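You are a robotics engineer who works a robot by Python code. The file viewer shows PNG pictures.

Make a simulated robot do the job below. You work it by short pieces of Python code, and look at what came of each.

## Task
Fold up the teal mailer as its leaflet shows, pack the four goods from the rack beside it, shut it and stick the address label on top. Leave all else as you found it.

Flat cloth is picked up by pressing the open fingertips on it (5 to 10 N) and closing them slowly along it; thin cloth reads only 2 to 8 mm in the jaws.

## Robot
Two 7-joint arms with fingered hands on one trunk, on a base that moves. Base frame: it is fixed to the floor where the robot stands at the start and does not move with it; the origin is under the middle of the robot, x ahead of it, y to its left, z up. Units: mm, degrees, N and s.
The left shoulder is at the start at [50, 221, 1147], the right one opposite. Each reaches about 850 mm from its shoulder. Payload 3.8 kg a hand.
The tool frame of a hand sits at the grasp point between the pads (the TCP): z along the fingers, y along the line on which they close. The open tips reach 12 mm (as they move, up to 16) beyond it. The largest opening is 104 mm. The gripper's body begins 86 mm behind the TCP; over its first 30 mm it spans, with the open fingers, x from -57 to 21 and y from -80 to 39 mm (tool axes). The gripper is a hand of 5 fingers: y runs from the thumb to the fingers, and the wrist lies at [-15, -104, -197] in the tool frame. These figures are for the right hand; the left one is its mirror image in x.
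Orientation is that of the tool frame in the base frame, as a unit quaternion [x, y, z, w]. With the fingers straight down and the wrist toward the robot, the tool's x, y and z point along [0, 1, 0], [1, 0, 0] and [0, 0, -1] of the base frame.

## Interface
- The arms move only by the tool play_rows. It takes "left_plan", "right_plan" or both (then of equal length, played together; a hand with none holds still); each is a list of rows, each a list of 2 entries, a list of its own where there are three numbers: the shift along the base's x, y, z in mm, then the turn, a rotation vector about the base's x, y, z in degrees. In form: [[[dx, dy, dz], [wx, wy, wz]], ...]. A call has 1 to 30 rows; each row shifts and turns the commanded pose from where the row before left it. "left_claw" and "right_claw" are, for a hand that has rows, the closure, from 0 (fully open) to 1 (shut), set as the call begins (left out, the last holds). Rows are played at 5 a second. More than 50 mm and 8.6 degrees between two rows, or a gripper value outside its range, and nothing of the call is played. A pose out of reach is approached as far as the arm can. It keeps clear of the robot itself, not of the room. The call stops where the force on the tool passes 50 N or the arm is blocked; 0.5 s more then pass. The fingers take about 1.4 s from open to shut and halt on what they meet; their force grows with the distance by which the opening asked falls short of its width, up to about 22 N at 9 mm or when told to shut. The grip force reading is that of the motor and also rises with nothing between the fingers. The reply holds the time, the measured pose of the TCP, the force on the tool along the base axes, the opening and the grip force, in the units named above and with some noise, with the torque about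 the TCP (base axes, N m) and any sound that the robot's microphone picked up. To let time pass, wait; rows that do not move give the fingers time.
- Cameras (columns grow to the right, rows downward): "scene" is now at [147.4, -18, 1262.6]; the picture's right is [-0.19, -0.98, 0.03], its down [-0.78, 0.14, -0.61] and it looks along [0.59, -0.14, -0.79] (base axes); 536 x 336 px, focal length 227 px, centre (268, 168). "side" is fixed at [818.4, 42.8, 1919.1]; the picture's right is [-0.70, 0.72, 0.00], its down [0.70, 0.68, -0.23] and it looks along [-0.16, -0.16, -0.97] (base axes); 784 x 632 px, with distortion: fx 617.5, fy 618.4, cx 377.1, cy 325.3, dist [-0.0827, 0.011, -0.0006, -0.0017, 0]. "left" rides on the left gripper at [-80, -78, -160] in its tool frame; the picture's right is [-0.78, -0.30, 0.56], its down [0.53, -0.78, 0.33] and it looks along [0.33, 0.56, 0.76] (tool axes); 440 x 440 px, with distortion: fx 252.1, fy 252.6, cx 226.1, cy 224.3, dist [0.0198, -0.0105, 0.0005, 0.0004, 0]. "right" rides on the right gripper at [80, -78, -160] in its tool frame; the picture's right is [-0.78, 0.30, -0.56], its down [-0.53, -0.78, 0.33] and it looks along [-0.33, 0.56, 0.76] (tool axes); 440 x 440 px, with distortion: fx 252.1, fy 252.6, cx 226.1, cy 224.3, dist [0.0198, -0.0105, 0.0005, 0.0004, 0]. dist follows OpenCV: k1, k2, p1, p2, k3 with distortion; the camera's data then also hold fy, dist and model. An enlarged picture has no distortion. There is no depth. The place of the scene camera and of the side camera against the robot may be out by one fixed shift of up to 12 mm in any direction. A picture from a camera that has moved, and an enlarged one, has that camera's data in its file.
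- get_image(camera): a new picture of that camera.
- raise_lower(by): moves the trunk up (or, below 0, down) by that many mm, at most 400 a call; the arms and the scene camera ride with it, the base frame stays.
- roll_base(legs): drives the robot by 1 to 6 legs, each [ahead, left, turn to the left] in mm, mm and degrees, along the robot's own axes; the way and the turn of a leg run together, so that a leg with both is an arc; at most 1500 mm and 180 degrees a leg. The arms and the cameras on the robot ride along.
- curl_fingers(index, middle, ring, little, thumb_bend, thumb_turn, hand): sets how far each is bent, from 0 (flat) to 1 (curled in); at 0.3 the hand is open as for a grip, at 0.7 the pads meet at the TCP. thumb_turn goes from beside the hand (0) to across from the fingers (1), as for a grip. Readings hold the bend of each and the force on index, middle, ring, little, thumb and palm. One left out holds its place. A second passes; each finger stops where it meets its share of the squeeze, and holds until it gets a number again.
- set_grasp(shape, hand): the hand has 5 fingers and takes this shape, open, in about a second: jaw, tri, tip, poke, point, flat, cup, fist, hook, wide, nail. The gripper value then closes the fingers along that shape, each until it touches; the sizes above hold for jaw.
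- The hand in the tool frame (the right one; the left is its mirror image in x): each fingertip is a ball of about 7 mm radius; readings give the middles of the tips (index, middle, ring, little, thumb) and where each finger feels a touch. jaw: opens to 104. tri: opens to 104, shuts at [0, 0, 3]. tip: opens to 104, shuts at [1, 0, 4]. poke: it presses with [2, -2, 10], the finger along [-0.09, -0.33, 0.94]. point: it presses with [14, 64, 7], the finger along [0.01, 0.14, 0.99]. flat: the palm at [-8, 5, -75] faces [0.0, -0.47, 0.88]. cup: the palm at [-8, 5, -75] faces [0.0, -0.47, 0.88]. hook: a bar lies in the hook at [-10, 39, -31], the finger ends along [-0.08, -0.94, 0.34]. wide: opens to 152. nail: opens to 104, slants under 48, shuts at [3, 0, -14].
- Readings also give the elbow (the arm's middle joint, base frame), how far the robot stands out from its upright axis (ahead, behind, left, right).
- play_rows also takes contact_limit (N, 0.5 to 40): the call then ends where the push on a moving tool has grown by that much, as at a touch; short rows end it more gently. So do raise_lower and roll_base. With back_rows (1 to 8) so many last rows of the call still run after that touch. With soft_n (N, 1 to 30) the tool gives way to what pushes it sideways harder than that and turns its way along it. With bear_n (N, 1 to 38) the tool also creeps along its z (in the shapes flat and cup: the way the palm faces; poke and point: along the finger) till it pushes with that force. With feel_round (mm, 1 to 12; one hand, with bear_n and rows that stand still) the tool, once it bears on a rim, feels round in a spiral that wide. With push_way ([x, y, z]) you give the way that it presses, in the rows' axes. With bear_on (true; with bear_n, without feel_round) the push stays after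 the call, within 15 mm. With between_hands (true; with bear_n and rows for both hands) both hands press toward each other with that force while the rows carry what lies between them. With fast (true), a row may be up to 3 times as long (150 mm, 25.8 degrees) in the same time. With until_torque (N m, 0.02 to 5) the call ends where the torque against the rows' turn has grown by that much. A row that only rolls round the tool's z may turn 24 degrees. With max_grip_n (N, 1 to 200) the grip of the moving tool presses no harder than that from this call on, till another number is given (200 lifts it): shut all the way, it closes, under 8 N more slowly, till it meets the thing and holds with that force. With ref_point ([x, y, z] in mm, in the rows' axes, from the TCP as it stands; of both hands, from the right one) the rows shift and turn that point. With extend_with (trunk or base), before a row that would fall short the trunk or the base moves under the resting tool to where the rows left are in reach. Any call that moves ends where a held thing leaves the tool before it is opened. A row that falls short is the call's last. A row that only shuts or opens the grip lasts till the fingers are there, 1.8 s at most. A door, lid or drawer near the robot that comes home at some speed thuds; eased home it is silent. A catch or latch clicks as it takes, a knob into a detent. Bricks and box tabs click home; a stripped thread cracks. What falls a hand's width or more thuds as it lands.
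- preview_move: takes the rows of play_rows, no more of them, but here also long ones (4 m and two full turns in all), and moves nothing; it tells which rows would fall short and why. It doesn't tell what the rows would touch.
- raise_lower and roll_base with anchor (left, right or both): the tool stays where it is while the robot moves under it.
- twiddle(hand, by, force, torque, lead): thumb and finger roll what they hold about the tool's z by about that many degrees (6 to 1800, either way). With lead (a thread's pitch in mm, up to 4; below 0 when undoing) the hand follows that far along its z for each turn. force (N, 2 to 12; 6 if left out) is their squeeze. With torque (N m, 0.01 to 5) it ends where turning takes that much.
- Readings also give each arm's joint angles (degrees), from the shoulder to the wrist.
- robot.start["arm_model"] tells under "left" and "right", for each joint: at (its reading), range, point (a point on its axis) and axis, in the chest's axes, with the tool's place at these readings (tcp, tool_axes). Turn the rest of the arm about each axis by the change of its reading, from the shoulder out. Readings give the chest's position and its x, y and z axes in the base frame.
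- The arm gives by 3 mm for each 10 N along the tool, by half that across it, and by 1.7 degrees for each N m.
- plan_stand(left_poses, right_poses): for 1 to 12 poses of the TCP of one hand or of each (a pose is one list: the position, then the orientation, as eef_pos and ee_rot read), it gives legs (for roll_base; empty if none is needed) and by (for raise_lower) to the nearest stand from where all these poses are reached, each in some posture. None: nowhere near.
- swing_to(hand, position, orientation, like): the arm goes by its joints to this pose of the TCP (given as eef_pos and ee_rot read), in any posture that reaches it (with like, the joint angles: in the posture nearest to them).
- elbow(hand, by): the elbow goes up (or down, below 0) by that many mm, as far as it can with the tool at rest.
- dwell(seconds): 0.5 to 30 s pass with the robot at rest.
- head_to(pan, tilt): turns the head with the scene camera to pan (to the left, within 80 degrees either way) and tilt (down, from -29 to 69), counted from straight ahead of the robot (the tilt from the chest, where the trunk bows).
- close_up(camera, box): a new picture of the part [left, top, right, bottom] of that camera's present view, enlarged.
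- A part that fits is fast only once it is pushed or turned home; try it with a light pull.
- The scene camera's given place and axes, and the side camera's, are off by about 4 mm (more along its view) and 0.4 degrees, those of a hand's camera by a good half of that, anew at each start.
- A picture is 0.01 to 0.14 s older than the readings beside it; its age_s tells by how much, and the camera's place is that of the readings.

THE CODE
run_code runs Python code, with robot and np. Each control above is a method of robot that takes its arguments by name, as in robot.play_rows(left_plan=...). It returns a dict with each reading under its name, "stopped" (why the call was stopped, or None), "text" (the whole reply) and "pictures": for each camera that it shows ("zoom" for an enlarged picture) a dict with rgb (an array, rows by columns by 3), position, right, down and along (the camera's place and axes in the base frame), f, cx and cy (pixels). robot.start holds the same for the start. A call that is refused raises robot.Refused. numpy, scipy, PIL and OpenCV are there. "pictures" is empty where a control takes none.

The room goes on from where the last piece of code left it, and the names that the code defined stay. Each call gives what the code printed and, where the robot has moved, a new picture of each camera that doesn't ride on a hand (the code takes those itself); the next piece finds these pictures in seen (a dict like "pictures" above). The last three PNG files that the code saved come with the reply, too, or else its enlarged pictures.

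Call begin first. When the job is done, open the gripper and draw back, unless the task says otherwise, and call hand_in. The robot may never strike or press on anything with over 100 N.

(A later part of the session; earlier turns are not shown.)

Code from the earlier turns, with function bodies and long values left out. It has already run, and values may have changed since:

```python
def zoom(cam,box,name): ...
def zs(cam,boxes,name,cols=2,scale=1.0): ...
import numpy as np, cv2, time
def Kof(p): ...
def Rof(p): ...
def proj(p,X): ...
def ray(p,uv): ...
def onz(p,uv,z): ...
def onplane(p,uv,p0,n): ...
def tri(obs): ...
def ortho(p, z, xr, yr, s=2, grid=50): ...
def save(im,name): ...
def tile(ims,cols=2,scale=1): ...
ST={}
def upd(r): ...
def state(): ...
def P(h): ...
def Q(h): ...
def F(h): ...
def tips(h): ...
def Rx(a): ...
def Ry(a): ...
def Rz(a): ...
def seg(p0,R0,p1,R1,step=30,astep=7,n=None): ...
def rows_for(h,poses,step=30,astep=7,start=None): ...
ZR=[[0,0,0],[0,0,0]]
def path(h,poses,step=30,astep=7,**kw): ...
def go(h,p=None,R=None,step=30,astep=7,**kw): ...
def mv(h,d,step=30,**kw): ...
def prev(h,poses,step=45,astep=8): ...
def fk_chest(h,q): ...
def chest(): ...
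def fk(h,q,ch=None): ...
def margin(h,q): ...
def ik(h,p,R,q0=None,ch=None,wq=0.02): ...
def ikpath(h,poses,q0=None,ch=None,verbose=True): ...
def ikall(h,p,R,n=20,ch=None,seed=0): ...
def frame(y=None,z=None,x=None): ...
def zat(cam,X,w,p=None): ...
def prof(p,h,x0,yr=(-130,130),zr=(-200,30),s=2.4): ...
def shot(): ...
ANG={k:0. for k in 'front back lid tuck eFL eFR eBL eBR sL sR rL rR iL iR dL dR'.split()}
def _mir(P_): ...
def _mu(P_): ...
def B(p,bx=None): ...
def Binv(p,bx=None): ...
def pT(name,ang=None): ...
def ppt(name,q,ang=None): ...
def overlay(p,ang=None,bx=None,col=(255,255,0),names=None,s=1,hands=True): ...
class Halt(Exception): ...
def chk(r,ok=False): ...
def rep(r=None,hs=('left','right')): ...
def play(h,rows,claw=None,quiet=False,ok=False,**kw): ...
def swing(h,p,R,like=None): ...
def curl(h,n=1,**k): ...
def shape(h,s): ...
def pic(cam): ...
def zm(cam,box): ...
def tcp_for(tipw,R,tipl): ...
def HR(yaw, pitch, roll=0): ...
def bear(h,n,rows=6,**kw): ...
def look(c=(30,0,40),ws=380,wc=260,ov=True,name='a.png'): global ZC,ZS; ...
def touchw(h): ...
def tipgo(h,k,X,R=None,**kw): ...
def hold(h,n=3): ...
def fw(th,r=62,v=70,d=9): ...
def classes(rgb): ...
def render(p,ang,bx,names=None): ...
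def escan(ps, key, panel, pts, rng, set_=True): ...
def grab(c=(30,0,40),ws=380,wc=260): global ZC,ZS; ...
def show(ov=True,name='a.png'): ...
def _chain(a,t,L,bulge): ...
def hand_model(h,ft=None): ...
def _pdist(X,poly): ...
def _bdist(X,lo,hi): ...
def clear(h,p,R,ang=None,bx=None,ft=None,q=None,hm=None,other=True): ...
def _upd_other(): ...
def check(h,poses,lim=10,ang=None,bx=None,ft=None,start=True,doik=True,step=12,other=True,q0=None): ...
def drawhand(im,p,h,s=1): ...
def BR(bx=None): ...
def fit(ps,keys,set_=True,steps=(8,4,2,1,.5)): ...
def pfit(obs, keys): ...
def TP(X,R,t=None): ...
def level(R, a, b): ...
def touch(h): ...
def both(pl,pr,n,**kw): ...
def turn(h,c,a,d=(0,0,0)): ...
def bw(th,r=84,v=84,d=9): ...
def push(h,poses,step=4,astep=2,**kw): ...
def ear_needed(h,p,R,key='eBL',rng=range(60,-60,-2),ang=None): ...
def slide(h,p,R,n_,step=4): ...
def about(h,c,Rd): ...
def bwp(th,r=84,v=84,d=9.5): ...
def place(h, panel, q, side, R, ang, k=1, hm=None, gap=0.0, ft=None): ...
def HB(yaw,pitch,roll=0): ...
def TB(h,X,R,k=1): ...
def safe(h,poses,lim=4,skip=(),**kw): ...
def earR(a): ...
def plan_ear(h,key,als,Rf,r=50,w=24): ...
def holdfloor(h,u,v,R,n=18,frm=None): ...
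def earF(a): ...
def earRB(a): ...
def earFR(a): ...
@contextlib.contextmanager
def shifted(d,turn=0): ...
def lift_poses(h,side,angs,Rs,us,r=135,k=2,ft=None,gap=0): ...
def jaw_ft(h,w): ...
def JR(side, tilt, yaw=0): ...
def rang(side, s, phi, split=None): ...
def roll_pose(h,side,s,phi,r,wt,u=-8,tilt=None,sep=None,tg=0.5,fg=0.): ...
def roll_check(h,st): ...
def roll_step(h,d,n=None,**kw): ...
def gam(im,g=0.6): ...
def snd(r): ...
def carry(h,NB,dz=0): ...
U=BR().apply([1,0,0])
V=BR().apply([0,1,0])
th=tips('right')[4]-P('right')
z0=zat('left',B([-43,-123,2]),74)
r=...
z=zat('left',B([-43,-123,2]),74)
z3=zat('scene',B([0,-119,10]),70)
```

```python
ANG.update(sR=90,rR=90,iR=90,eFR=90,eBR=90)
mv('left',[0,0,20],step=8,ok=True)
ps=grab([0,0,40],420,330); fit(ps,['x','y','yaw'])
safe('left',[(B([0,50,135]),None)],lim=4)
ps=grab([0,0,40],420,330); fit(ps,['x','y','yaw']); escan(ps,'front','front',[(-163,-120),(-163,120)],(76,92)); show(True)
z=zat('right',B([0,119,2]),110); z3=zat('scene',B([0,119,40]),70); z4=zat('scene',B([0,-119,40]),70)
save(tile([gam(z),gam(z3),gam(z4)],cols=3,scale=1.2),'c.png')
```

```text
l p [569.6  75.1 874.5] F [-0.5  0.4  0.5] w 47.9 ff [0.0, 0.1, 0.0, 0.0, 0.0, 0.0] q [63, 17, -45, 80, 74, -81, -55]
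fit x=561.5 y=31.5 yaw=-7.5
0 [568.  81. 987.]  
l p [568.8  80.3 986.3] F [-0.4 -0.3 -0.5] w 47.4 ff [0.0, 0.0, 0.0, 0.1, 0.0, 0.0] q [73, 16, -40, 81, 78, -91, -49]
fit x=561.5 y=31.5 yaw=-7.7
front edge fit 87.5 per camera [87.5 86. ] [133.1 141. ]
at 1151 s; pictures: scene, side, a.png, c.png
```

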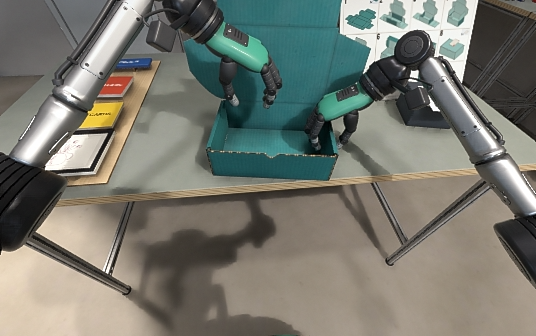

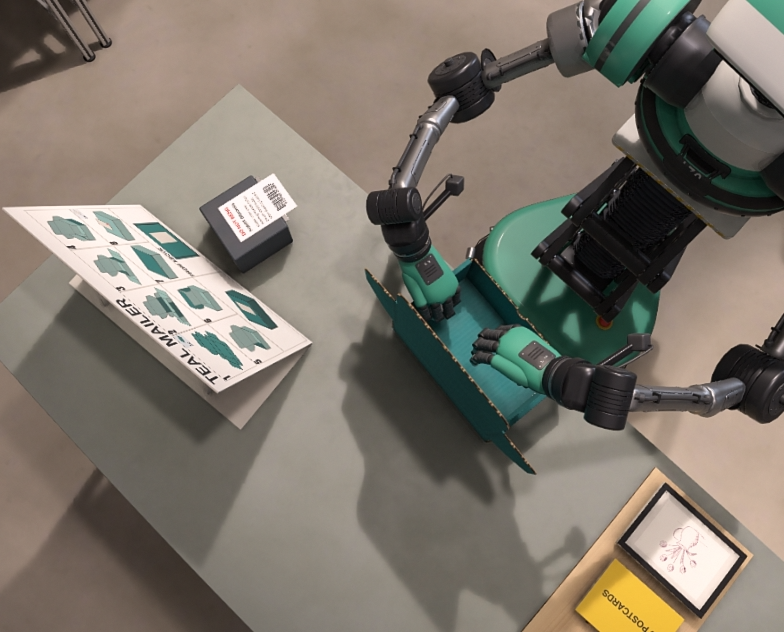

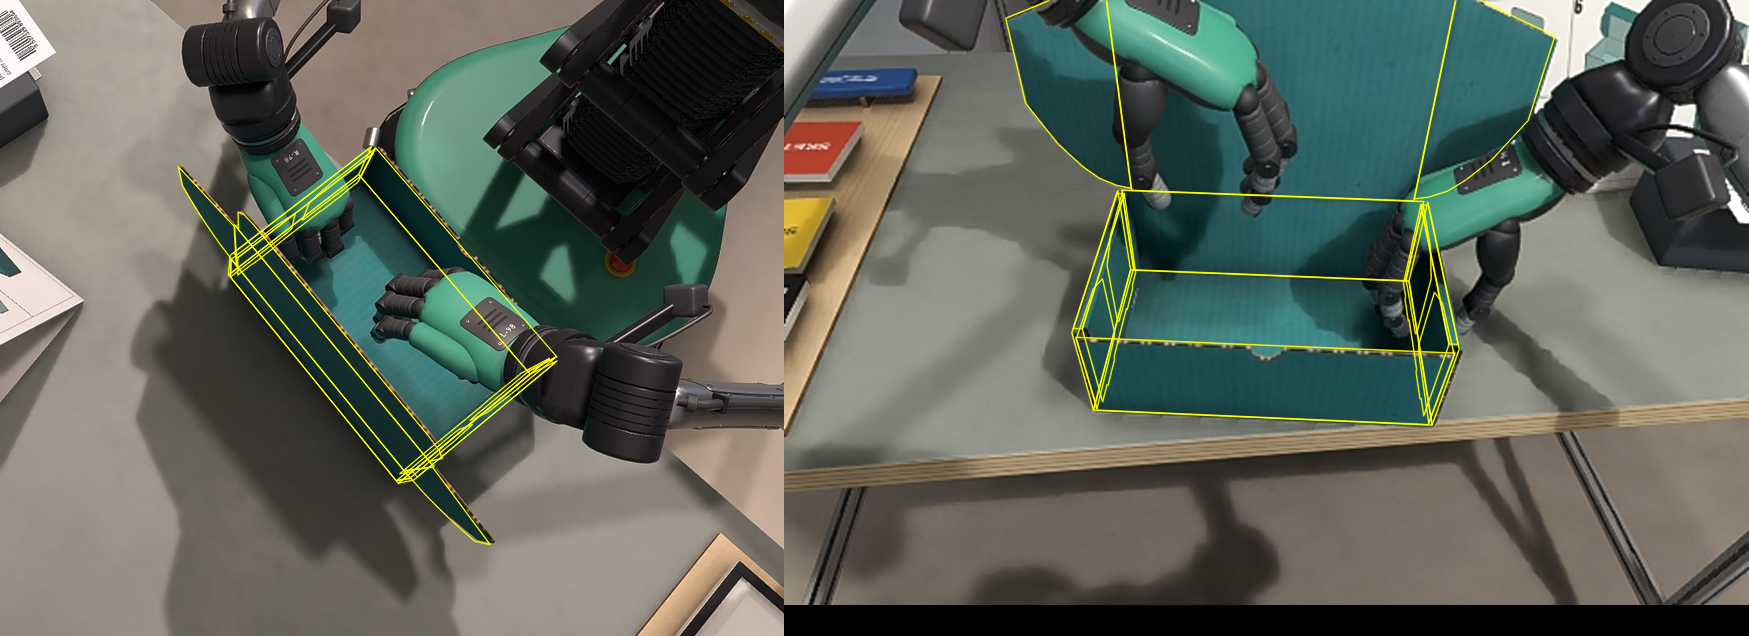

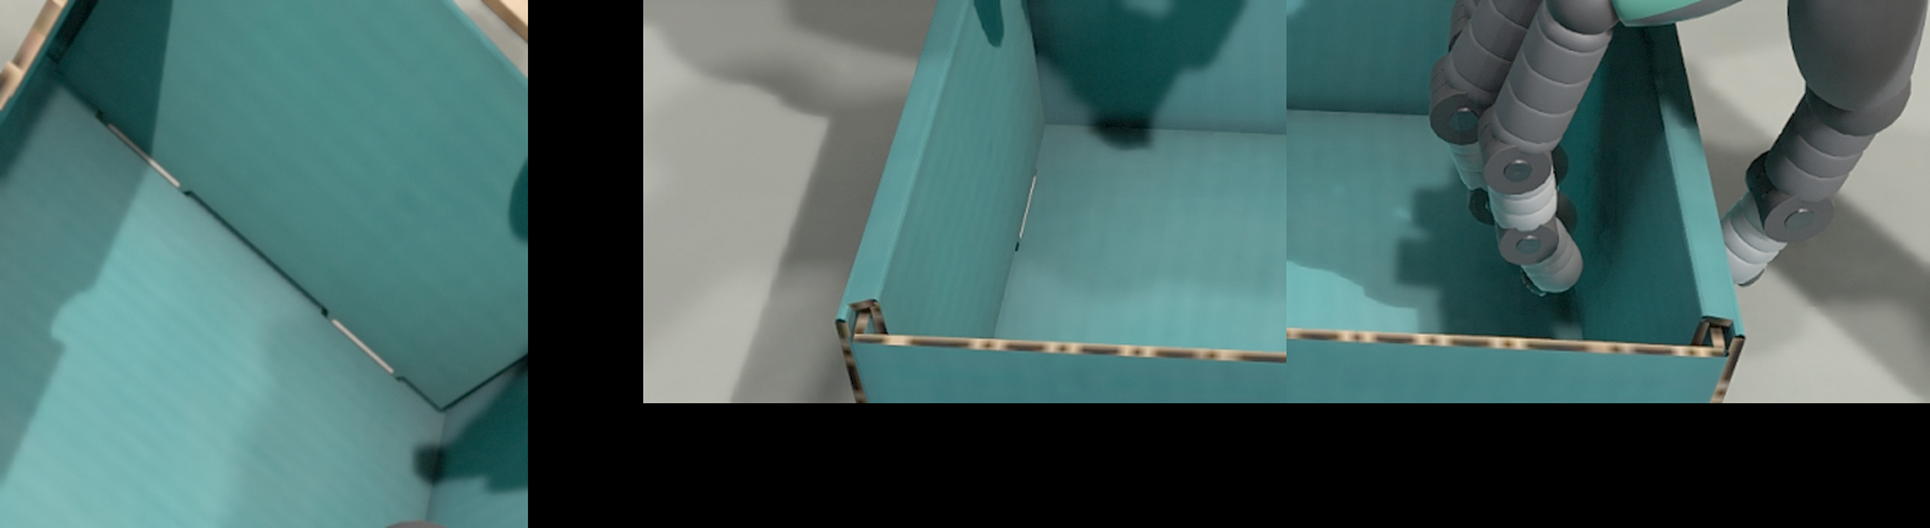

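```python
ANG.update(rL=70,iL=110,rR=80,iR=100)
shape('left','flat')
R=HB(-85,14)
p,_=TB('left',[-5,92,115],R)
hm=hand_model('left')
safe('left',[(P('left')+[0,0,30],None),(p+[0,0,15],R)],lim=6)
print(Binv(tips('left')).round().tolist())
r=mv('left',[0,0,-50],step=4,contact_limit=4,ok=True); snd(r)
print(touch('left'))
for n in (8,13,18):
    r=play('left',[ZR]*5,bear_n=n,push_way=[0,0,-1],ok=True,quiet=True); print(n,ST['left_mean force'],ST['left_finger forces'])
    if snd(r): break
z=zat('right',B([0,119,2]),110); z3=zat('scene',B([0,119,40]),70)
save(tile([gam(z),gam(z3)],cols=2,scale=1.4),'c.png')
```

```text
0 [ 569.   81. 1016.]  
1 [561. 209. 920.]  
l p [559.8 212.4 920.3] F [-0.4  0.8 -0.9] w 0.0 ff [0.1, 0.0, 0.0, 0.1, 0.1, 0.1] q [53, 28, -20, 76, 99, -92, -68]
[[-32.0, 103.0, 132.0], [-7.0, 94.0, 133.0], [13.0, 105.0, 133.0], [32.0, 133.0, 130.0], [-63.0, 146.0, 135.0]]
l p [559.2 210.2 872.3] F [-0.8  1.4  2.9] w 0.0 ff [0.4, 0.1, 0.0, 1.9, 0.1, 0.0] q [50, 28, -22, 73, 99, -89, -74]
{'ix': [-35.0, 121.0, 84.0], 'lit': [32.0, 128.0, 82.0]}
8 [-0.14, 0.19, 4.54] [2.4, 0.1, 1.6, 3.2, 0.1, 0.1]
13 [-0.08, -0.09, 9.96] [6.3, 0.0, 4.1, 0.2, 0.1, 0.0]
18 [0.47, -0.95, 16.31] [9.7, 0.7, 5.4, 4.1, 0.0, 0.0]
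at 1162 s; pictures: scene, side, c.png
```

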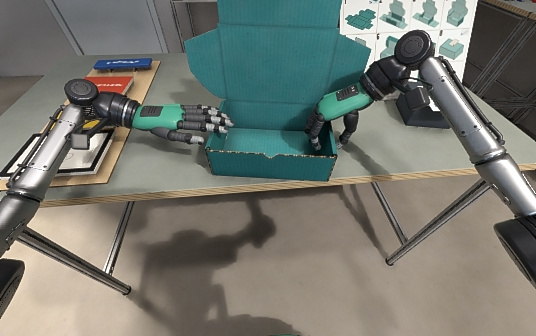

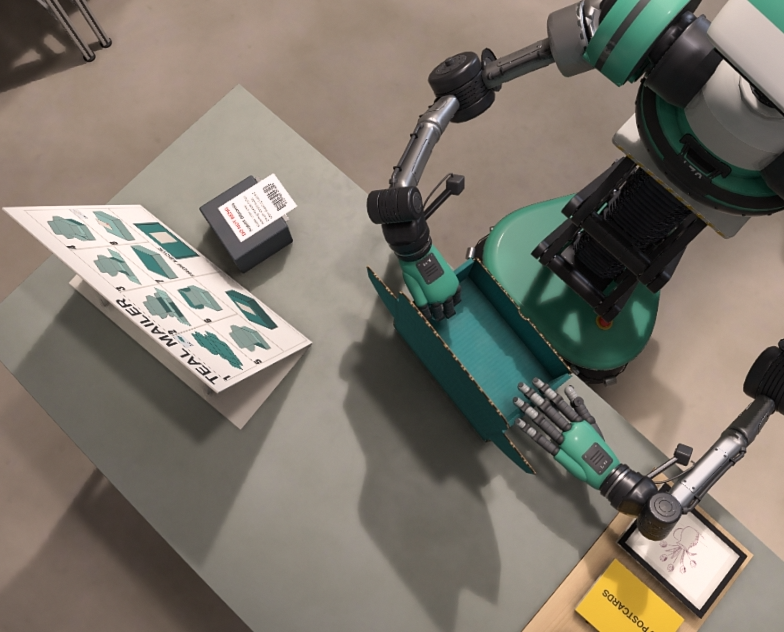

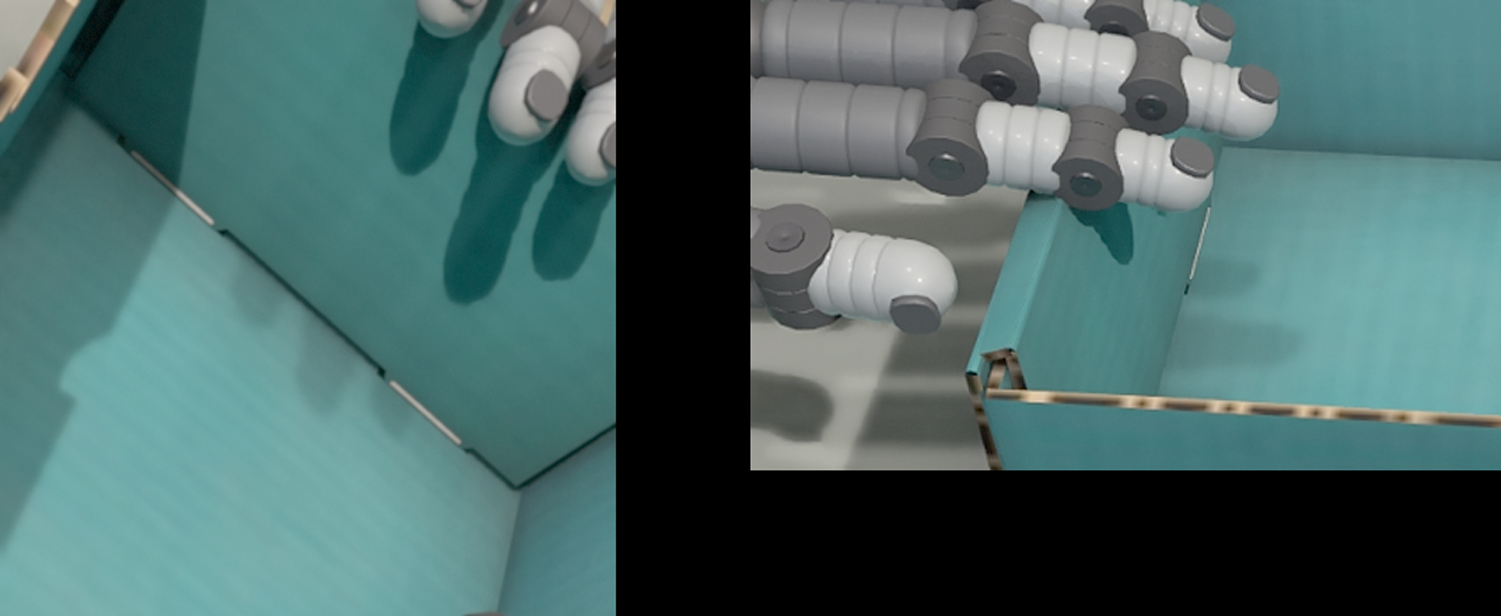

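```python
r=bear('left',15,push_way=[0,0,-1]); snd(r)
ps=grab([0,0,40],420,330); fit(ps,['x','y','yaw'])
U=BR().apply([1,0,0]); V=BR().apply([0,1,0])
mv('right',[0,0,95],step=10,contact_limit=3,ok=True)
shape('right','flat')
R=HB(90,52)
p1,_=TB('right',[12,85,18],R); p2,_=TB('right',[12,108,14],R)
ps_=[(P('right')+[0,0,30],None),(p1+[0,0,110]-V*45,R),(p1-V*30+[0,0,20],R),(p1,R),(p2,R)]
check('right',ps_,lim=20)
```

```text
l p [559.2 209.2 869.5] F [ 1.1 -1.9 17.6] w 96.1 ff [4.1, 0.1, 13.0, 1.1, 0.1, 0.1] q [49, 28, -22, 73, 100, -88, -76]
fit x=559.0 y=32.5 yaw=-8.4
r p [535.9 -86.8 987.4] F [-0.6  0.5 -0.2] w 29.4 ff [0.0, 0.0, 0.1, 0.0, 0.0, 0.0] q [63, 36, -26, 92, 84, -102, -41]
0 [ 536.  -87. 1017.] q [70, 38, -31, 90, 90, -101, -39] err 0 marg 14 
1 [552. -32. 983.] q [76, 30, -44, 86, 81, -100, -35] err 0 marg 15 
2 [554. -17. 893.] q [68, 30, -47, 86, 76, -91, -39] err 0 marg 19 
3 [558.  13. 873.] q [67, 26, -50, 83, 73, -88, -38] err 0 marg 27 floor:middle_tip 10 table:middle_tip 12
4 [562.  36. 869.] q [68, 23, -51, 81, 72, -87, -37] err 0 marg 28 floor:middle_tip 6 eBL:middle_tip 8 eFL:index_tip 16 sL:middle_tip 11 iL:middle_tip 4 table:middle_tip 8 otherarm:index0 17
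at 1169 s; pictures: scene, side, 1308_zoom.png, 1310_zoom.png
```

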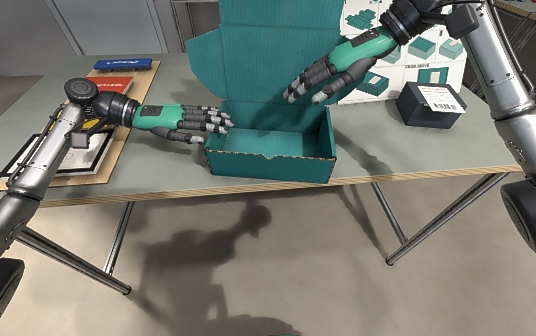

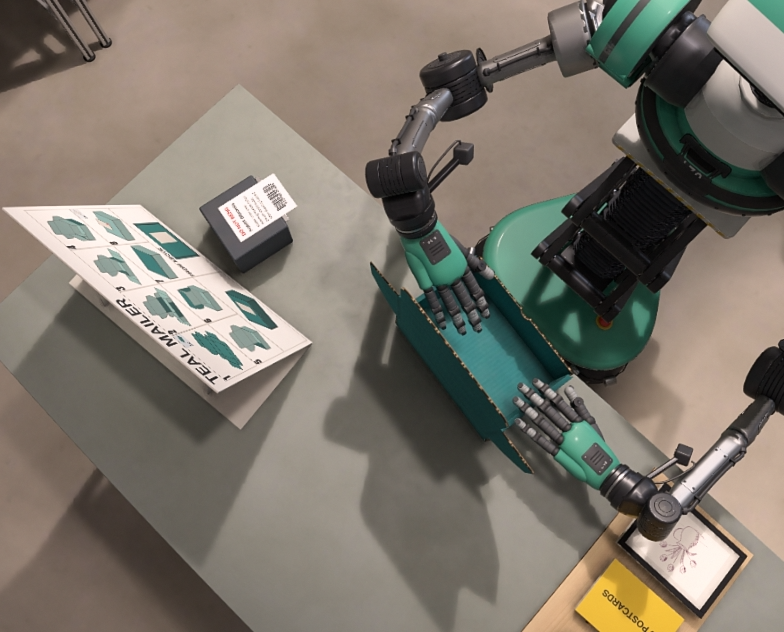

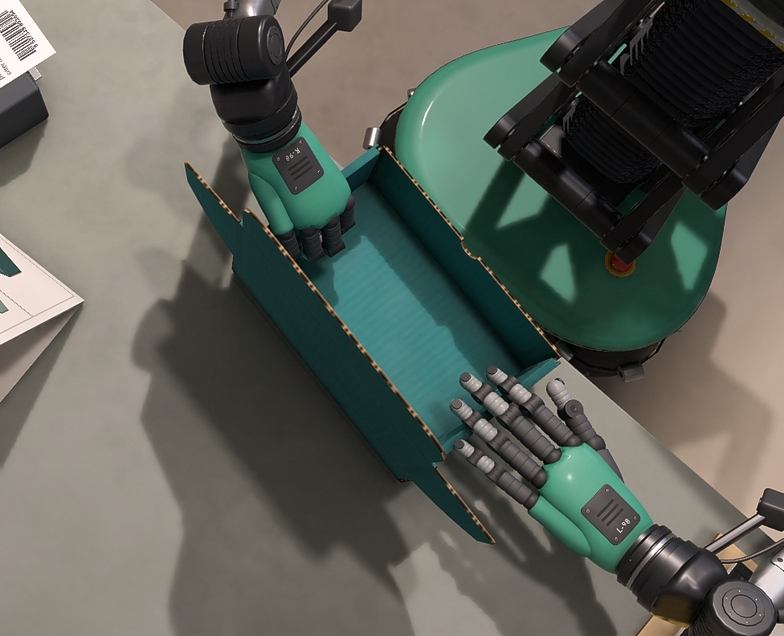

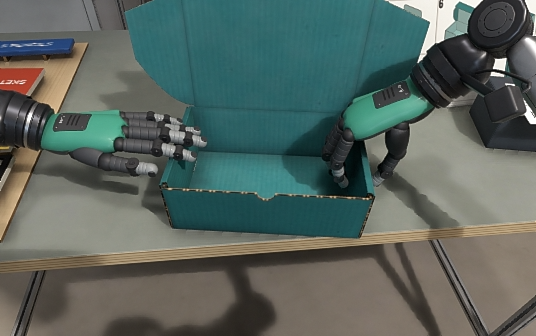

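```python
safe('right',ps_[:4],lim=6)
r=go('right',p2-V*2,R,step=4,contact_limit=2,ok=True); snd(r)
for i in range(14):
    r=play('right',[[(V*0.5).tolist(),[0,0,0]]]*2+[ZR]*2,ok=True,quiet=True)
    fv=-np.array(ST['right_mean force'])@V
    print(i,Binv(tips('right'))[1].round(1),round(fv,1),ST['right_finger forces'],F('left'),ST['left_finger forces'])
    if snd(r) or fv>6 or r['stopped']: break
z=zat('right',B([-20,119,2]),130); z3=zat('scene',B([0,119,40]),70)
save(tile([gam(z),gam(z3)],cols=2,scale=1.4),'c.png')
```

```text
0 [ 536.  -87. 1017.]  
1 [552. -32. 983.]  
2 [554. -17. 893.]  
3 [558.  13. 873.]  
r p [555.8  11.8 871.9] F [-0.9  0.3 -0.1] w 0.1 ff [0.0, 0.0, 0.1, 0.1, 0.0, 0.0] q [65, 25, -46, 84, 71, -91, -38]
r p [563.1  34.1 869.9] F [-0.2  0.3  0.9] w 0.1 ff [0.0, 0.1, 0.1, 0.1, 0.1, 0.0] q [66, 21, -48, 80, 69, -90, -38]
0 [ 14.8 109.5  15.1] 0.0 [0.0, 0.1, 0.1, 0.1, 0.0, 0.1] [ 0.8 -0.5 13.8] [7.0, 0.0, 5.3, 2.3, 0.0, 0.0]
1 [ 15.5 111.4  16.6] 0.7 [0.1, 0.2, 0.0, 0.0, 0.1, 0.0] [ 0.6 -1.5 14.3] [7.7, 0.1, 4.3, 2.5, 0.1, 0.0]
2 [ 14.5 112.9  15.1] 0.7 [0.0, 0.5, 0.0, 0.1, 0.0, 0.0] [ 1.  -0.4 16.3] [6.8, 0.1, 4.9, 4.1, 0.0, 0.0]
3 [ 16.1 113.6  13.7] 1.0 [0.0, 1.1, 0.0, 0.0, 0.0, 0.0] [-0.5  0.1 14.6] [7.3, 0.5, 5.9, 0.1, 0.1, 0.1]
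4 [ 14.9 112.8  13.2] 1.9 [0.0, 1.7, 0.0, 0.1, 0.0, 0.0] [ 1.5  1.6 14.3] [5.8, 0.0, 6.4, 2.7, 0.0, 0.0]
5 [ 15.4 116.   18.6] 3.0 [0.1, 3.6, 0.1, 0.1, 0.0, 0.0] [ 0.3  2.  15.1] [6.7, 0.1, 4.5, 3.4, 0.0, 0.0]
  > heard: click, click
6 [ 17.  115.   16.7] 5.6 [0.1, 5.1, 0.0, 0.0, 0.0, 0.0] [-0.6  1.9 13.6] [5.7, 0.1, 4.7, 5.7, 0.1, 0.0]
SOUND ['heard: click, click']
at 1182 s; pictures: scene, side, c.png
```

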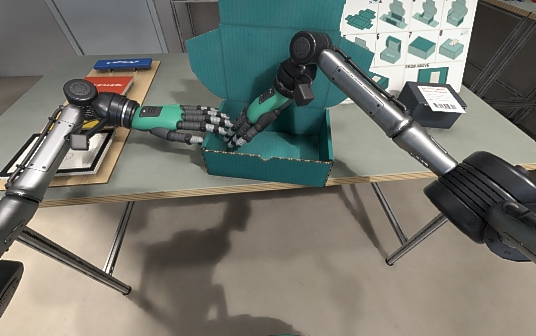

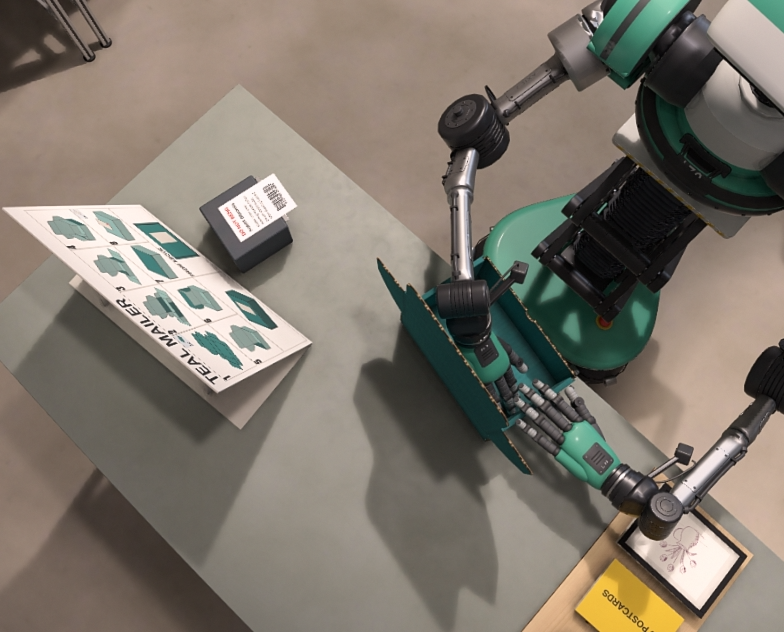

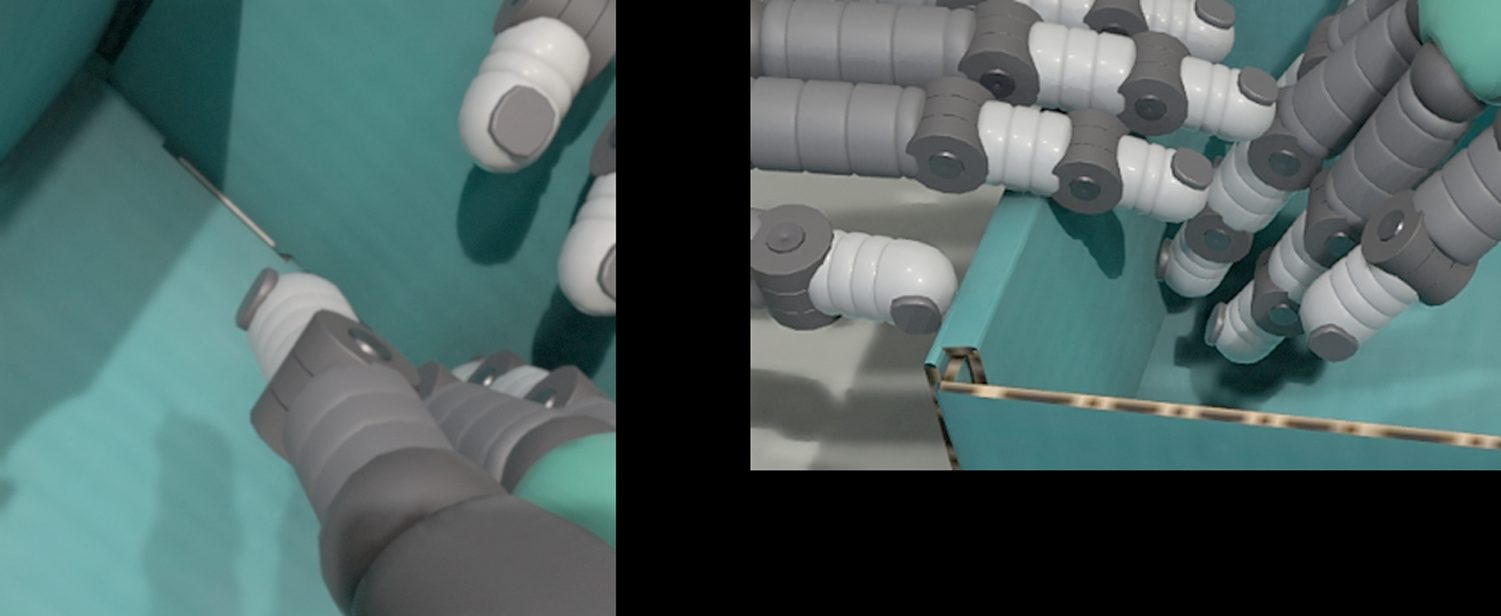

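```python
r=mv('right',-V*30+[0,0,12],step=8,ok=True); snd(r)
r=mv('left',[0,0,30],step=8,ok=True); snd(r)
ANG.update(rL=82,iL=98)
ps=grab([0,0,40],420,330); fit(ps,['x','y','yaw'])
U=BR().apply([1,0,0]); V=BR().apply([0,1,0])
safe('right',[(P('right')+[0,0,120]-V*30,None),(np.array([470,-150,1020]),HR(50,40))],lim=4)
safe('left',[(P('left')+[-20,20,70],None),(np.array([440,260,1000]),HR(-50,25))],lim=6)
ps=grab([0,0,40],420,330); fit(ps,['x','y','yaw']); escan(ps,'front','front',[(-163,-120),(-163,120)],(76,92)); show(True)
r=upd(robot.head_to(pan=38,tilt=25))
s=pic('scene'); c=pic('side')
z1=zat('scene',[700,500,875],230); z2=zat('side',[640,490,875],260)
save(tile([z1,z2],cols=2,scale=1.2),'c.png')
```

```text
r p [560.4  10.5 882.6] F [ 0.5 -0.2  0.8] w 0.1 ff [0.1, 0.0, 0.1, 0.0, 0.0, 0.0] q [66, 24, -46, 83, 71, -92, -38]
l p [558.6 211.  887.7] F [ 0.3 -0.6  0.4] w 96.0 ff [0.0, 0.0, 0.1, 0.0, 0.1, 0.0] q [50, 28, -22, 75, 99, -90, -71]
fit x=552.0 y=36.5 yaw=-11.8
0 [ 554.  -17. 1001.]  
1 [ 470. -150. 1020.]  
r p [ 470.2 -152.  1020.3] F [0.  0.2 0.8] w 0.1 ff [0.1, 0.0, 0.0, 0.0, 0.1, 0.1] q [47, 60, -11, 118, 88, -90, -10]
0 [540. 232. 956.]  
1 [ 440.  260. 1000.]  
l p [ 439.5  257.9 1000.3] F [ 0.9 -0.2  0.2] w 0.0 ff [0.0, 0.0, 0.0, 0.0, 0.1, 0.0] q [22, 57, 4, 135, 82, -72, -5]
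fit x=552.5 y=37.0 yaw=-11.8
front edge fit 87.5 per camera [87.5 86. ] [149.1 141. ]
at 1192 s; pictures: scene, side, a.png, c.png
```

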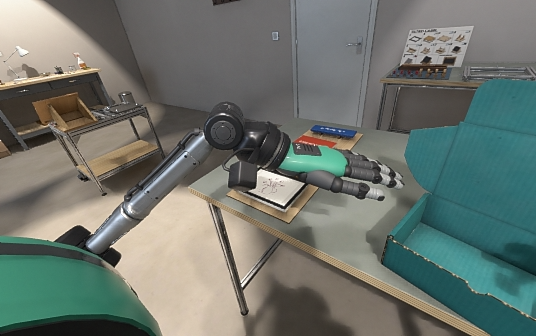

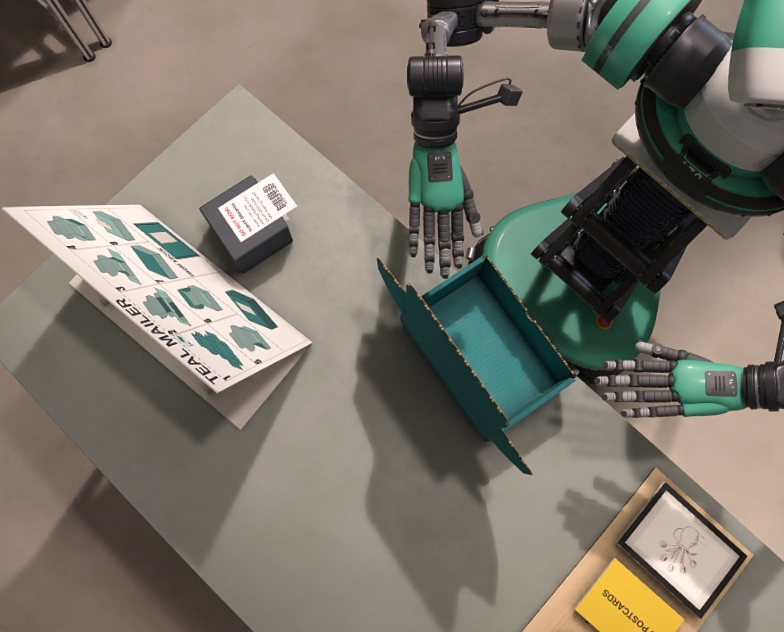

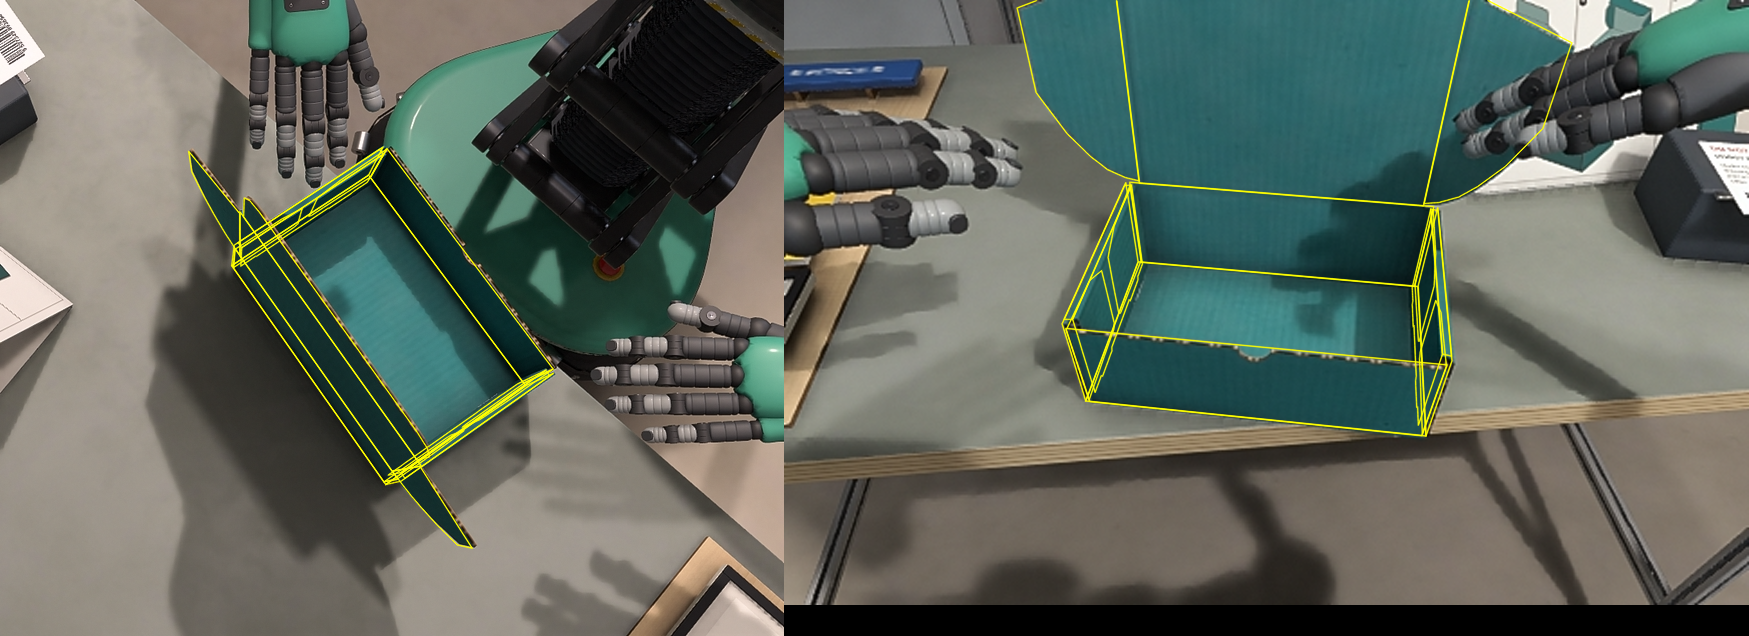

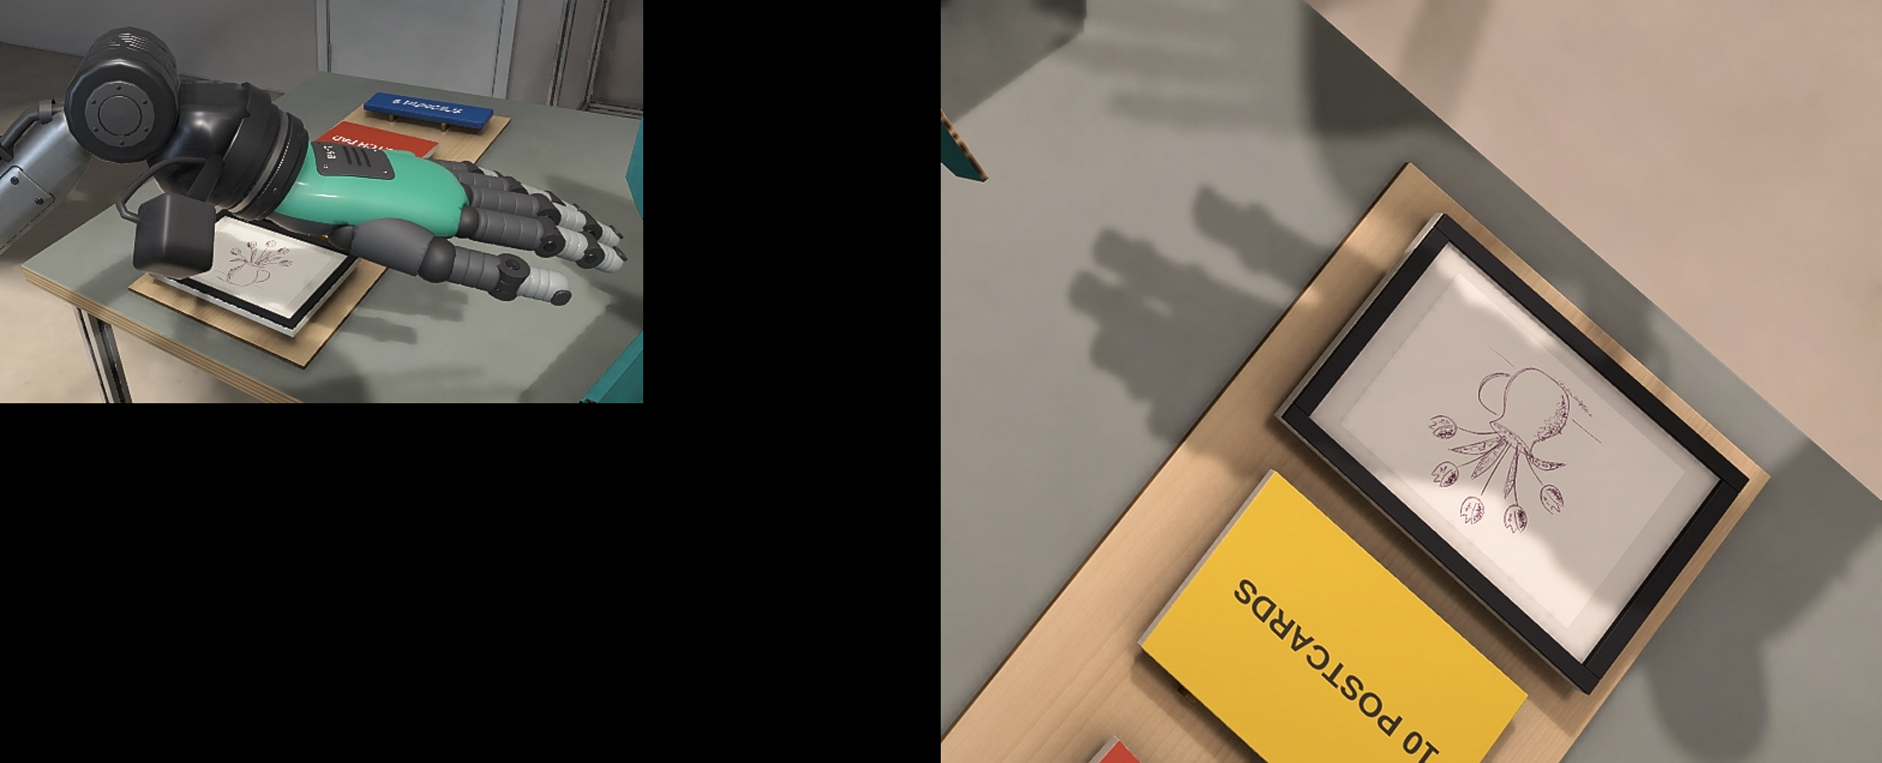

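```python
go('right',[400,-170,1020],HR(30,35),ok=True)
go('left',[400,380,1020],HR(-20,30),ok=True)
r=upd(robot.roll_base(legs=[[0,330,0]])); rep(r); print(ST['chest position'],ST['robot x, y, heading'])
r=upd(robot.head_to(pan=5,tilt=25))
G1=zat('scene',[560,500,875],170); G2=zat('scene',[700,500,875],120); G3=zat('scene',[850,500,875],100); G4=zat('scene',[1000,500,875],90)
save(tile([G1,G2,G3,G4],cols=2,scale=1.8),'c.png')
```

```text
r p [ 401.1 -170.1 1019.9] F [-0.5 -0.6  0.4] w 0.1 ff [0.1, 0.0, 0.0, 0.0, 0.0, 0.0] q [11, 60, 28, 140, 82, -89, 10]
l p [ 400.1  383.2 1019.6] F [ 0.2  0.9 -0.1] w 0.0 ff [0.0, 0.0, 0.0, 0.0, 0.0, 0.0] q [1, 52, 40, 143, 75, -90, 10]
l p [ 402.1  705.  1021.6] F [ 0.2 -0.1 -0.9] w 0.0 ff [0.0, 0.1, 0.0, 0.0, 0.1, 0.0] q [1, 52, 40, 143, 75, -90, 10]
r p [ 399.7  150.7 1021.2] F [-0.6 -0.7  0.6] w 0.1 ff [0.1, 0.0, 0.1, 0.1, 0.0, 0.1] q [11, 60, 28, 140, 81, -89, 10]
[32.2, 412.1, 1133.9] [13.2, 409.7, -0.6]
at 1199 s; pictures: scene, side, c.png
```

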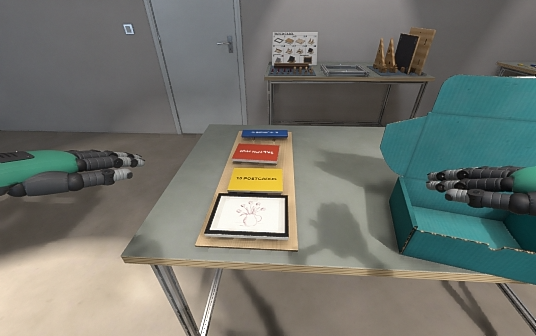

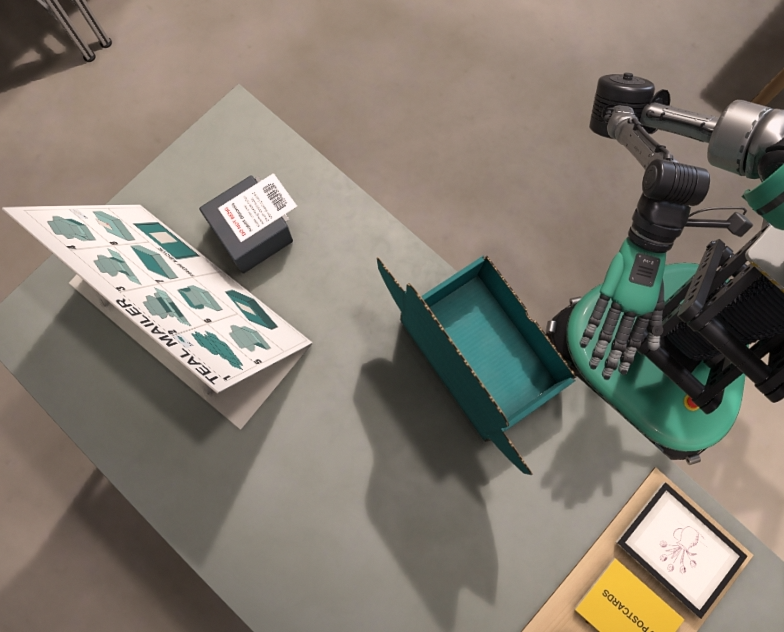

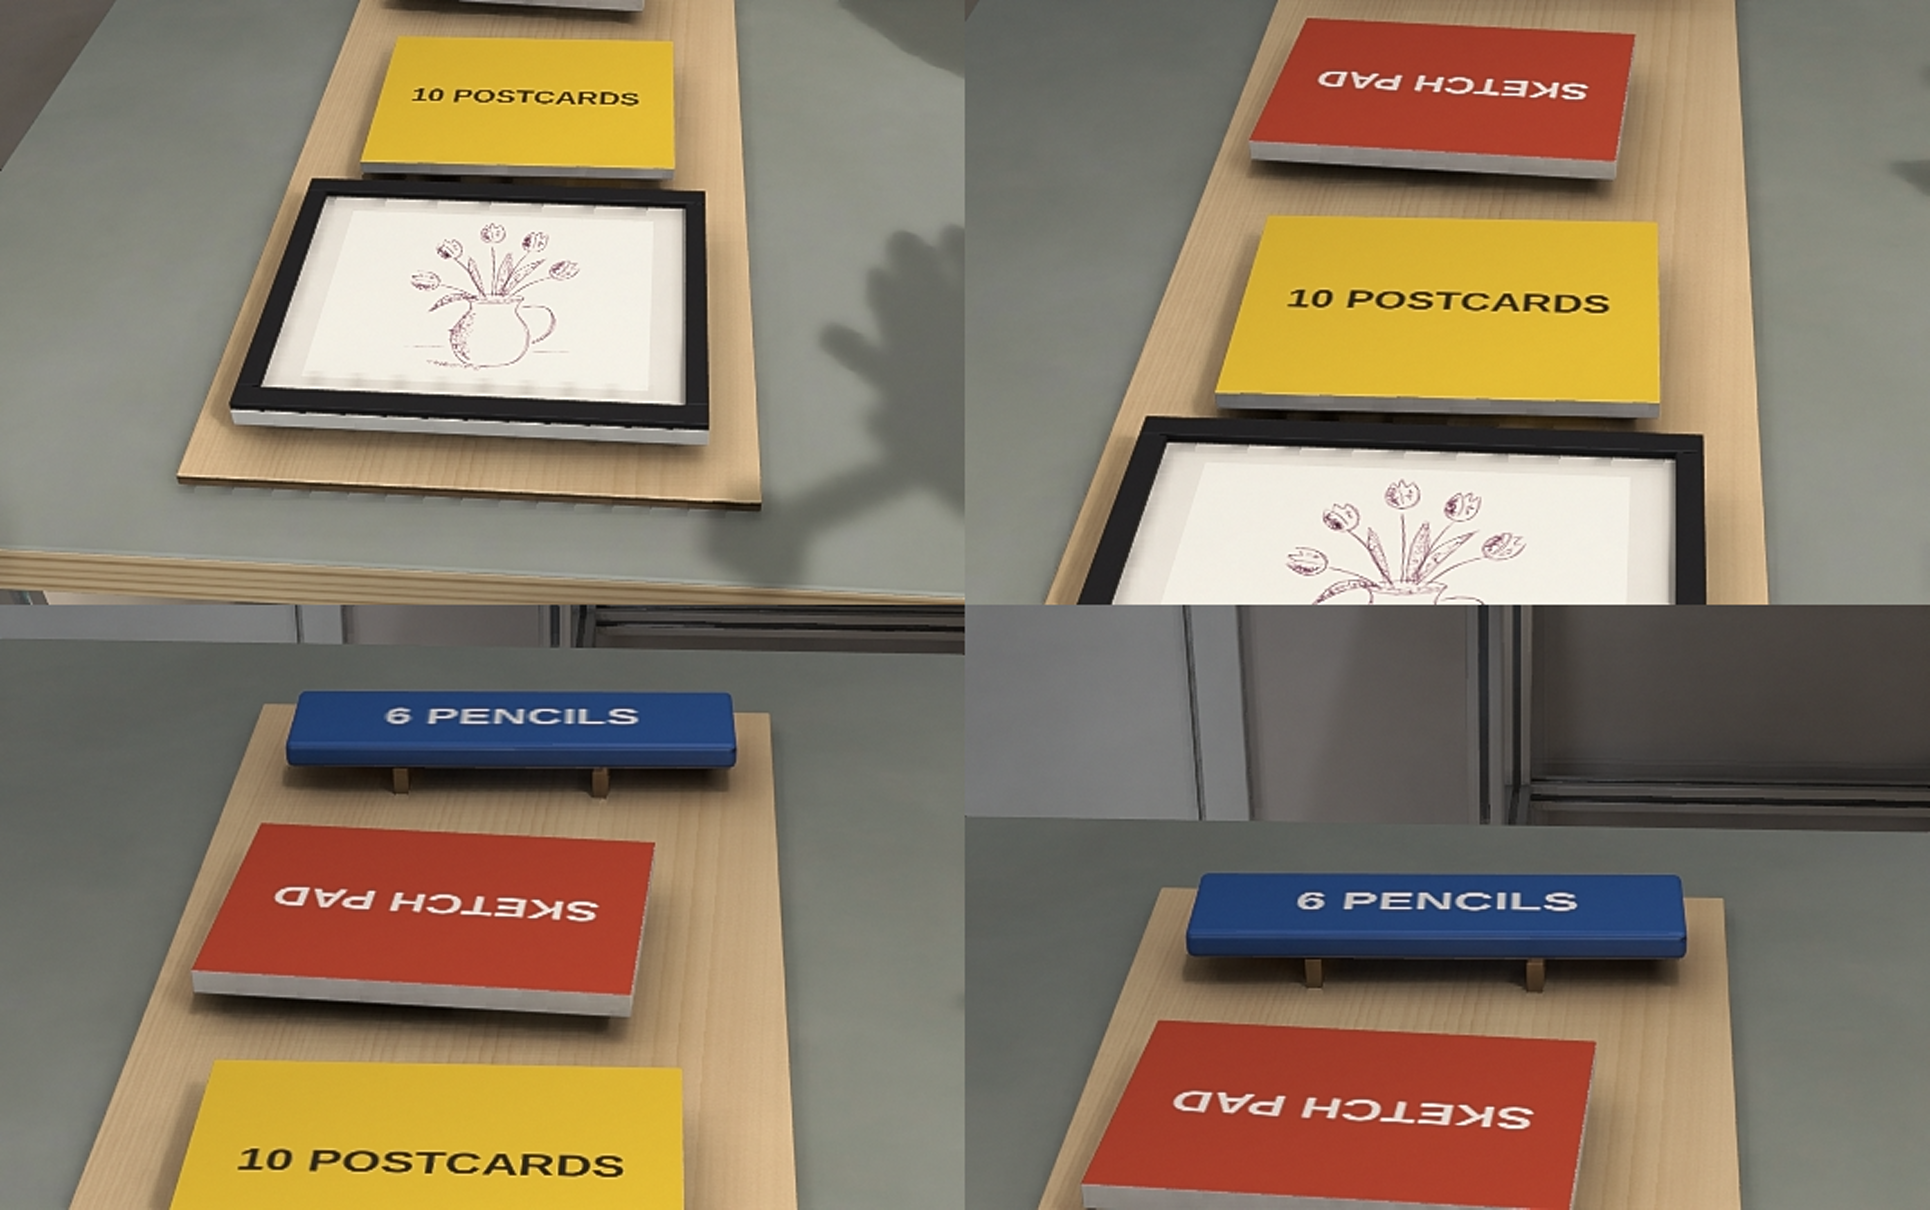

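```python
def g(px,k): 
    return ((px[0]+.5)/1.8-.5-536*(k%2),(px[1]+.5)/1.8-.5-336*(k//2))
def sd(px): return ((px[0]+.5)/1.2-.5-784,(px[1]+.5)/1.2-.5)
for nm,G,k,a,b in [('fr NR',G1,0,(709,428),(1448,214)),('fr NL',G1,0,(230,404),(1749,480)),('fr FL',G1,0,(310,178),(1597,688)),('fr FR',G1,0,(705,191),(1287,415)),
              ('pc NR',G2,1,(1660,403),(1274,472)),('pc NL',G2,1,(1216,392),(1528,695)),('pc FR',G2,1,(1657,222),(1143,644)),('pad NR',G2,1,(1616,161),(1120,738)),('board NR',G1,0,(762,505),(1412,163)),('board NL',G1,0,(177,477),(1770,477))]:
    print(nm,tri([(G,g(a,k)),(z2,sd(b))]))
for z in (880,):
    print('pad',onz(G3,[g(p,2) for p in ((631,995),(191,969),(262,823),(655,843))],z))
    print('pen',onz(G4,[g(p,3) for p in ((1688,934),(1186,931),(1200,874),(1683,876))],z))
    print('pc',onz(G2,[g(p,1) for p in ((1660,403),(1216,392),(1268,215),(1657,222))],z))
```

```text
fr NR (array([501.3, 408.7, 878.4]), [2.2, 2.2])
fr NL (array([499.6, 588.6, 878.4]), [1.8, 1.8])
fr FL (array([624.8, 590.1, 882.7]), [1.3, 1.3])
fr FR (array([630.4, 410.8, 880.4]), [1.5, 1.5])
pc NR (array([653.7, 425.1, 873. ]), [1.7, 1.7])
pc NL (array([648.2, 572.9, 874.3]), [1.5, 1.5])
pc FR (array([756.9, 428.8, 874.5]), [1.3, 1.3])
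pad NR (array([795.8, 446.3, 876.3]), [1.5, 1.5])
board NR (array([486.9, 388.4, 854.9]), [2.3, 2.3])
board NL (array([483.8, 608.3, 853.9]), [1.6, 1.6])
pad [[788.6 444.9 880. ]
 [796.  592.  880. ]
 [898.8 587.5 880. ]
 [891.5 441.2 880. ]]
pen [[ 972.5  411.9  880. ]
 [ 965.6  590.5  880. ]
 [1013.4  593.8  880. ]
 [1020.6  414.1  880. ]]
pc [[644.4 423.4 880. ]
 [640.6 569.1 880. ]
 [743.7 573.2 880. ]
 [747.9 427.5 880. ]]
at 1199 s; pictures: none, as the robot has not moved
```

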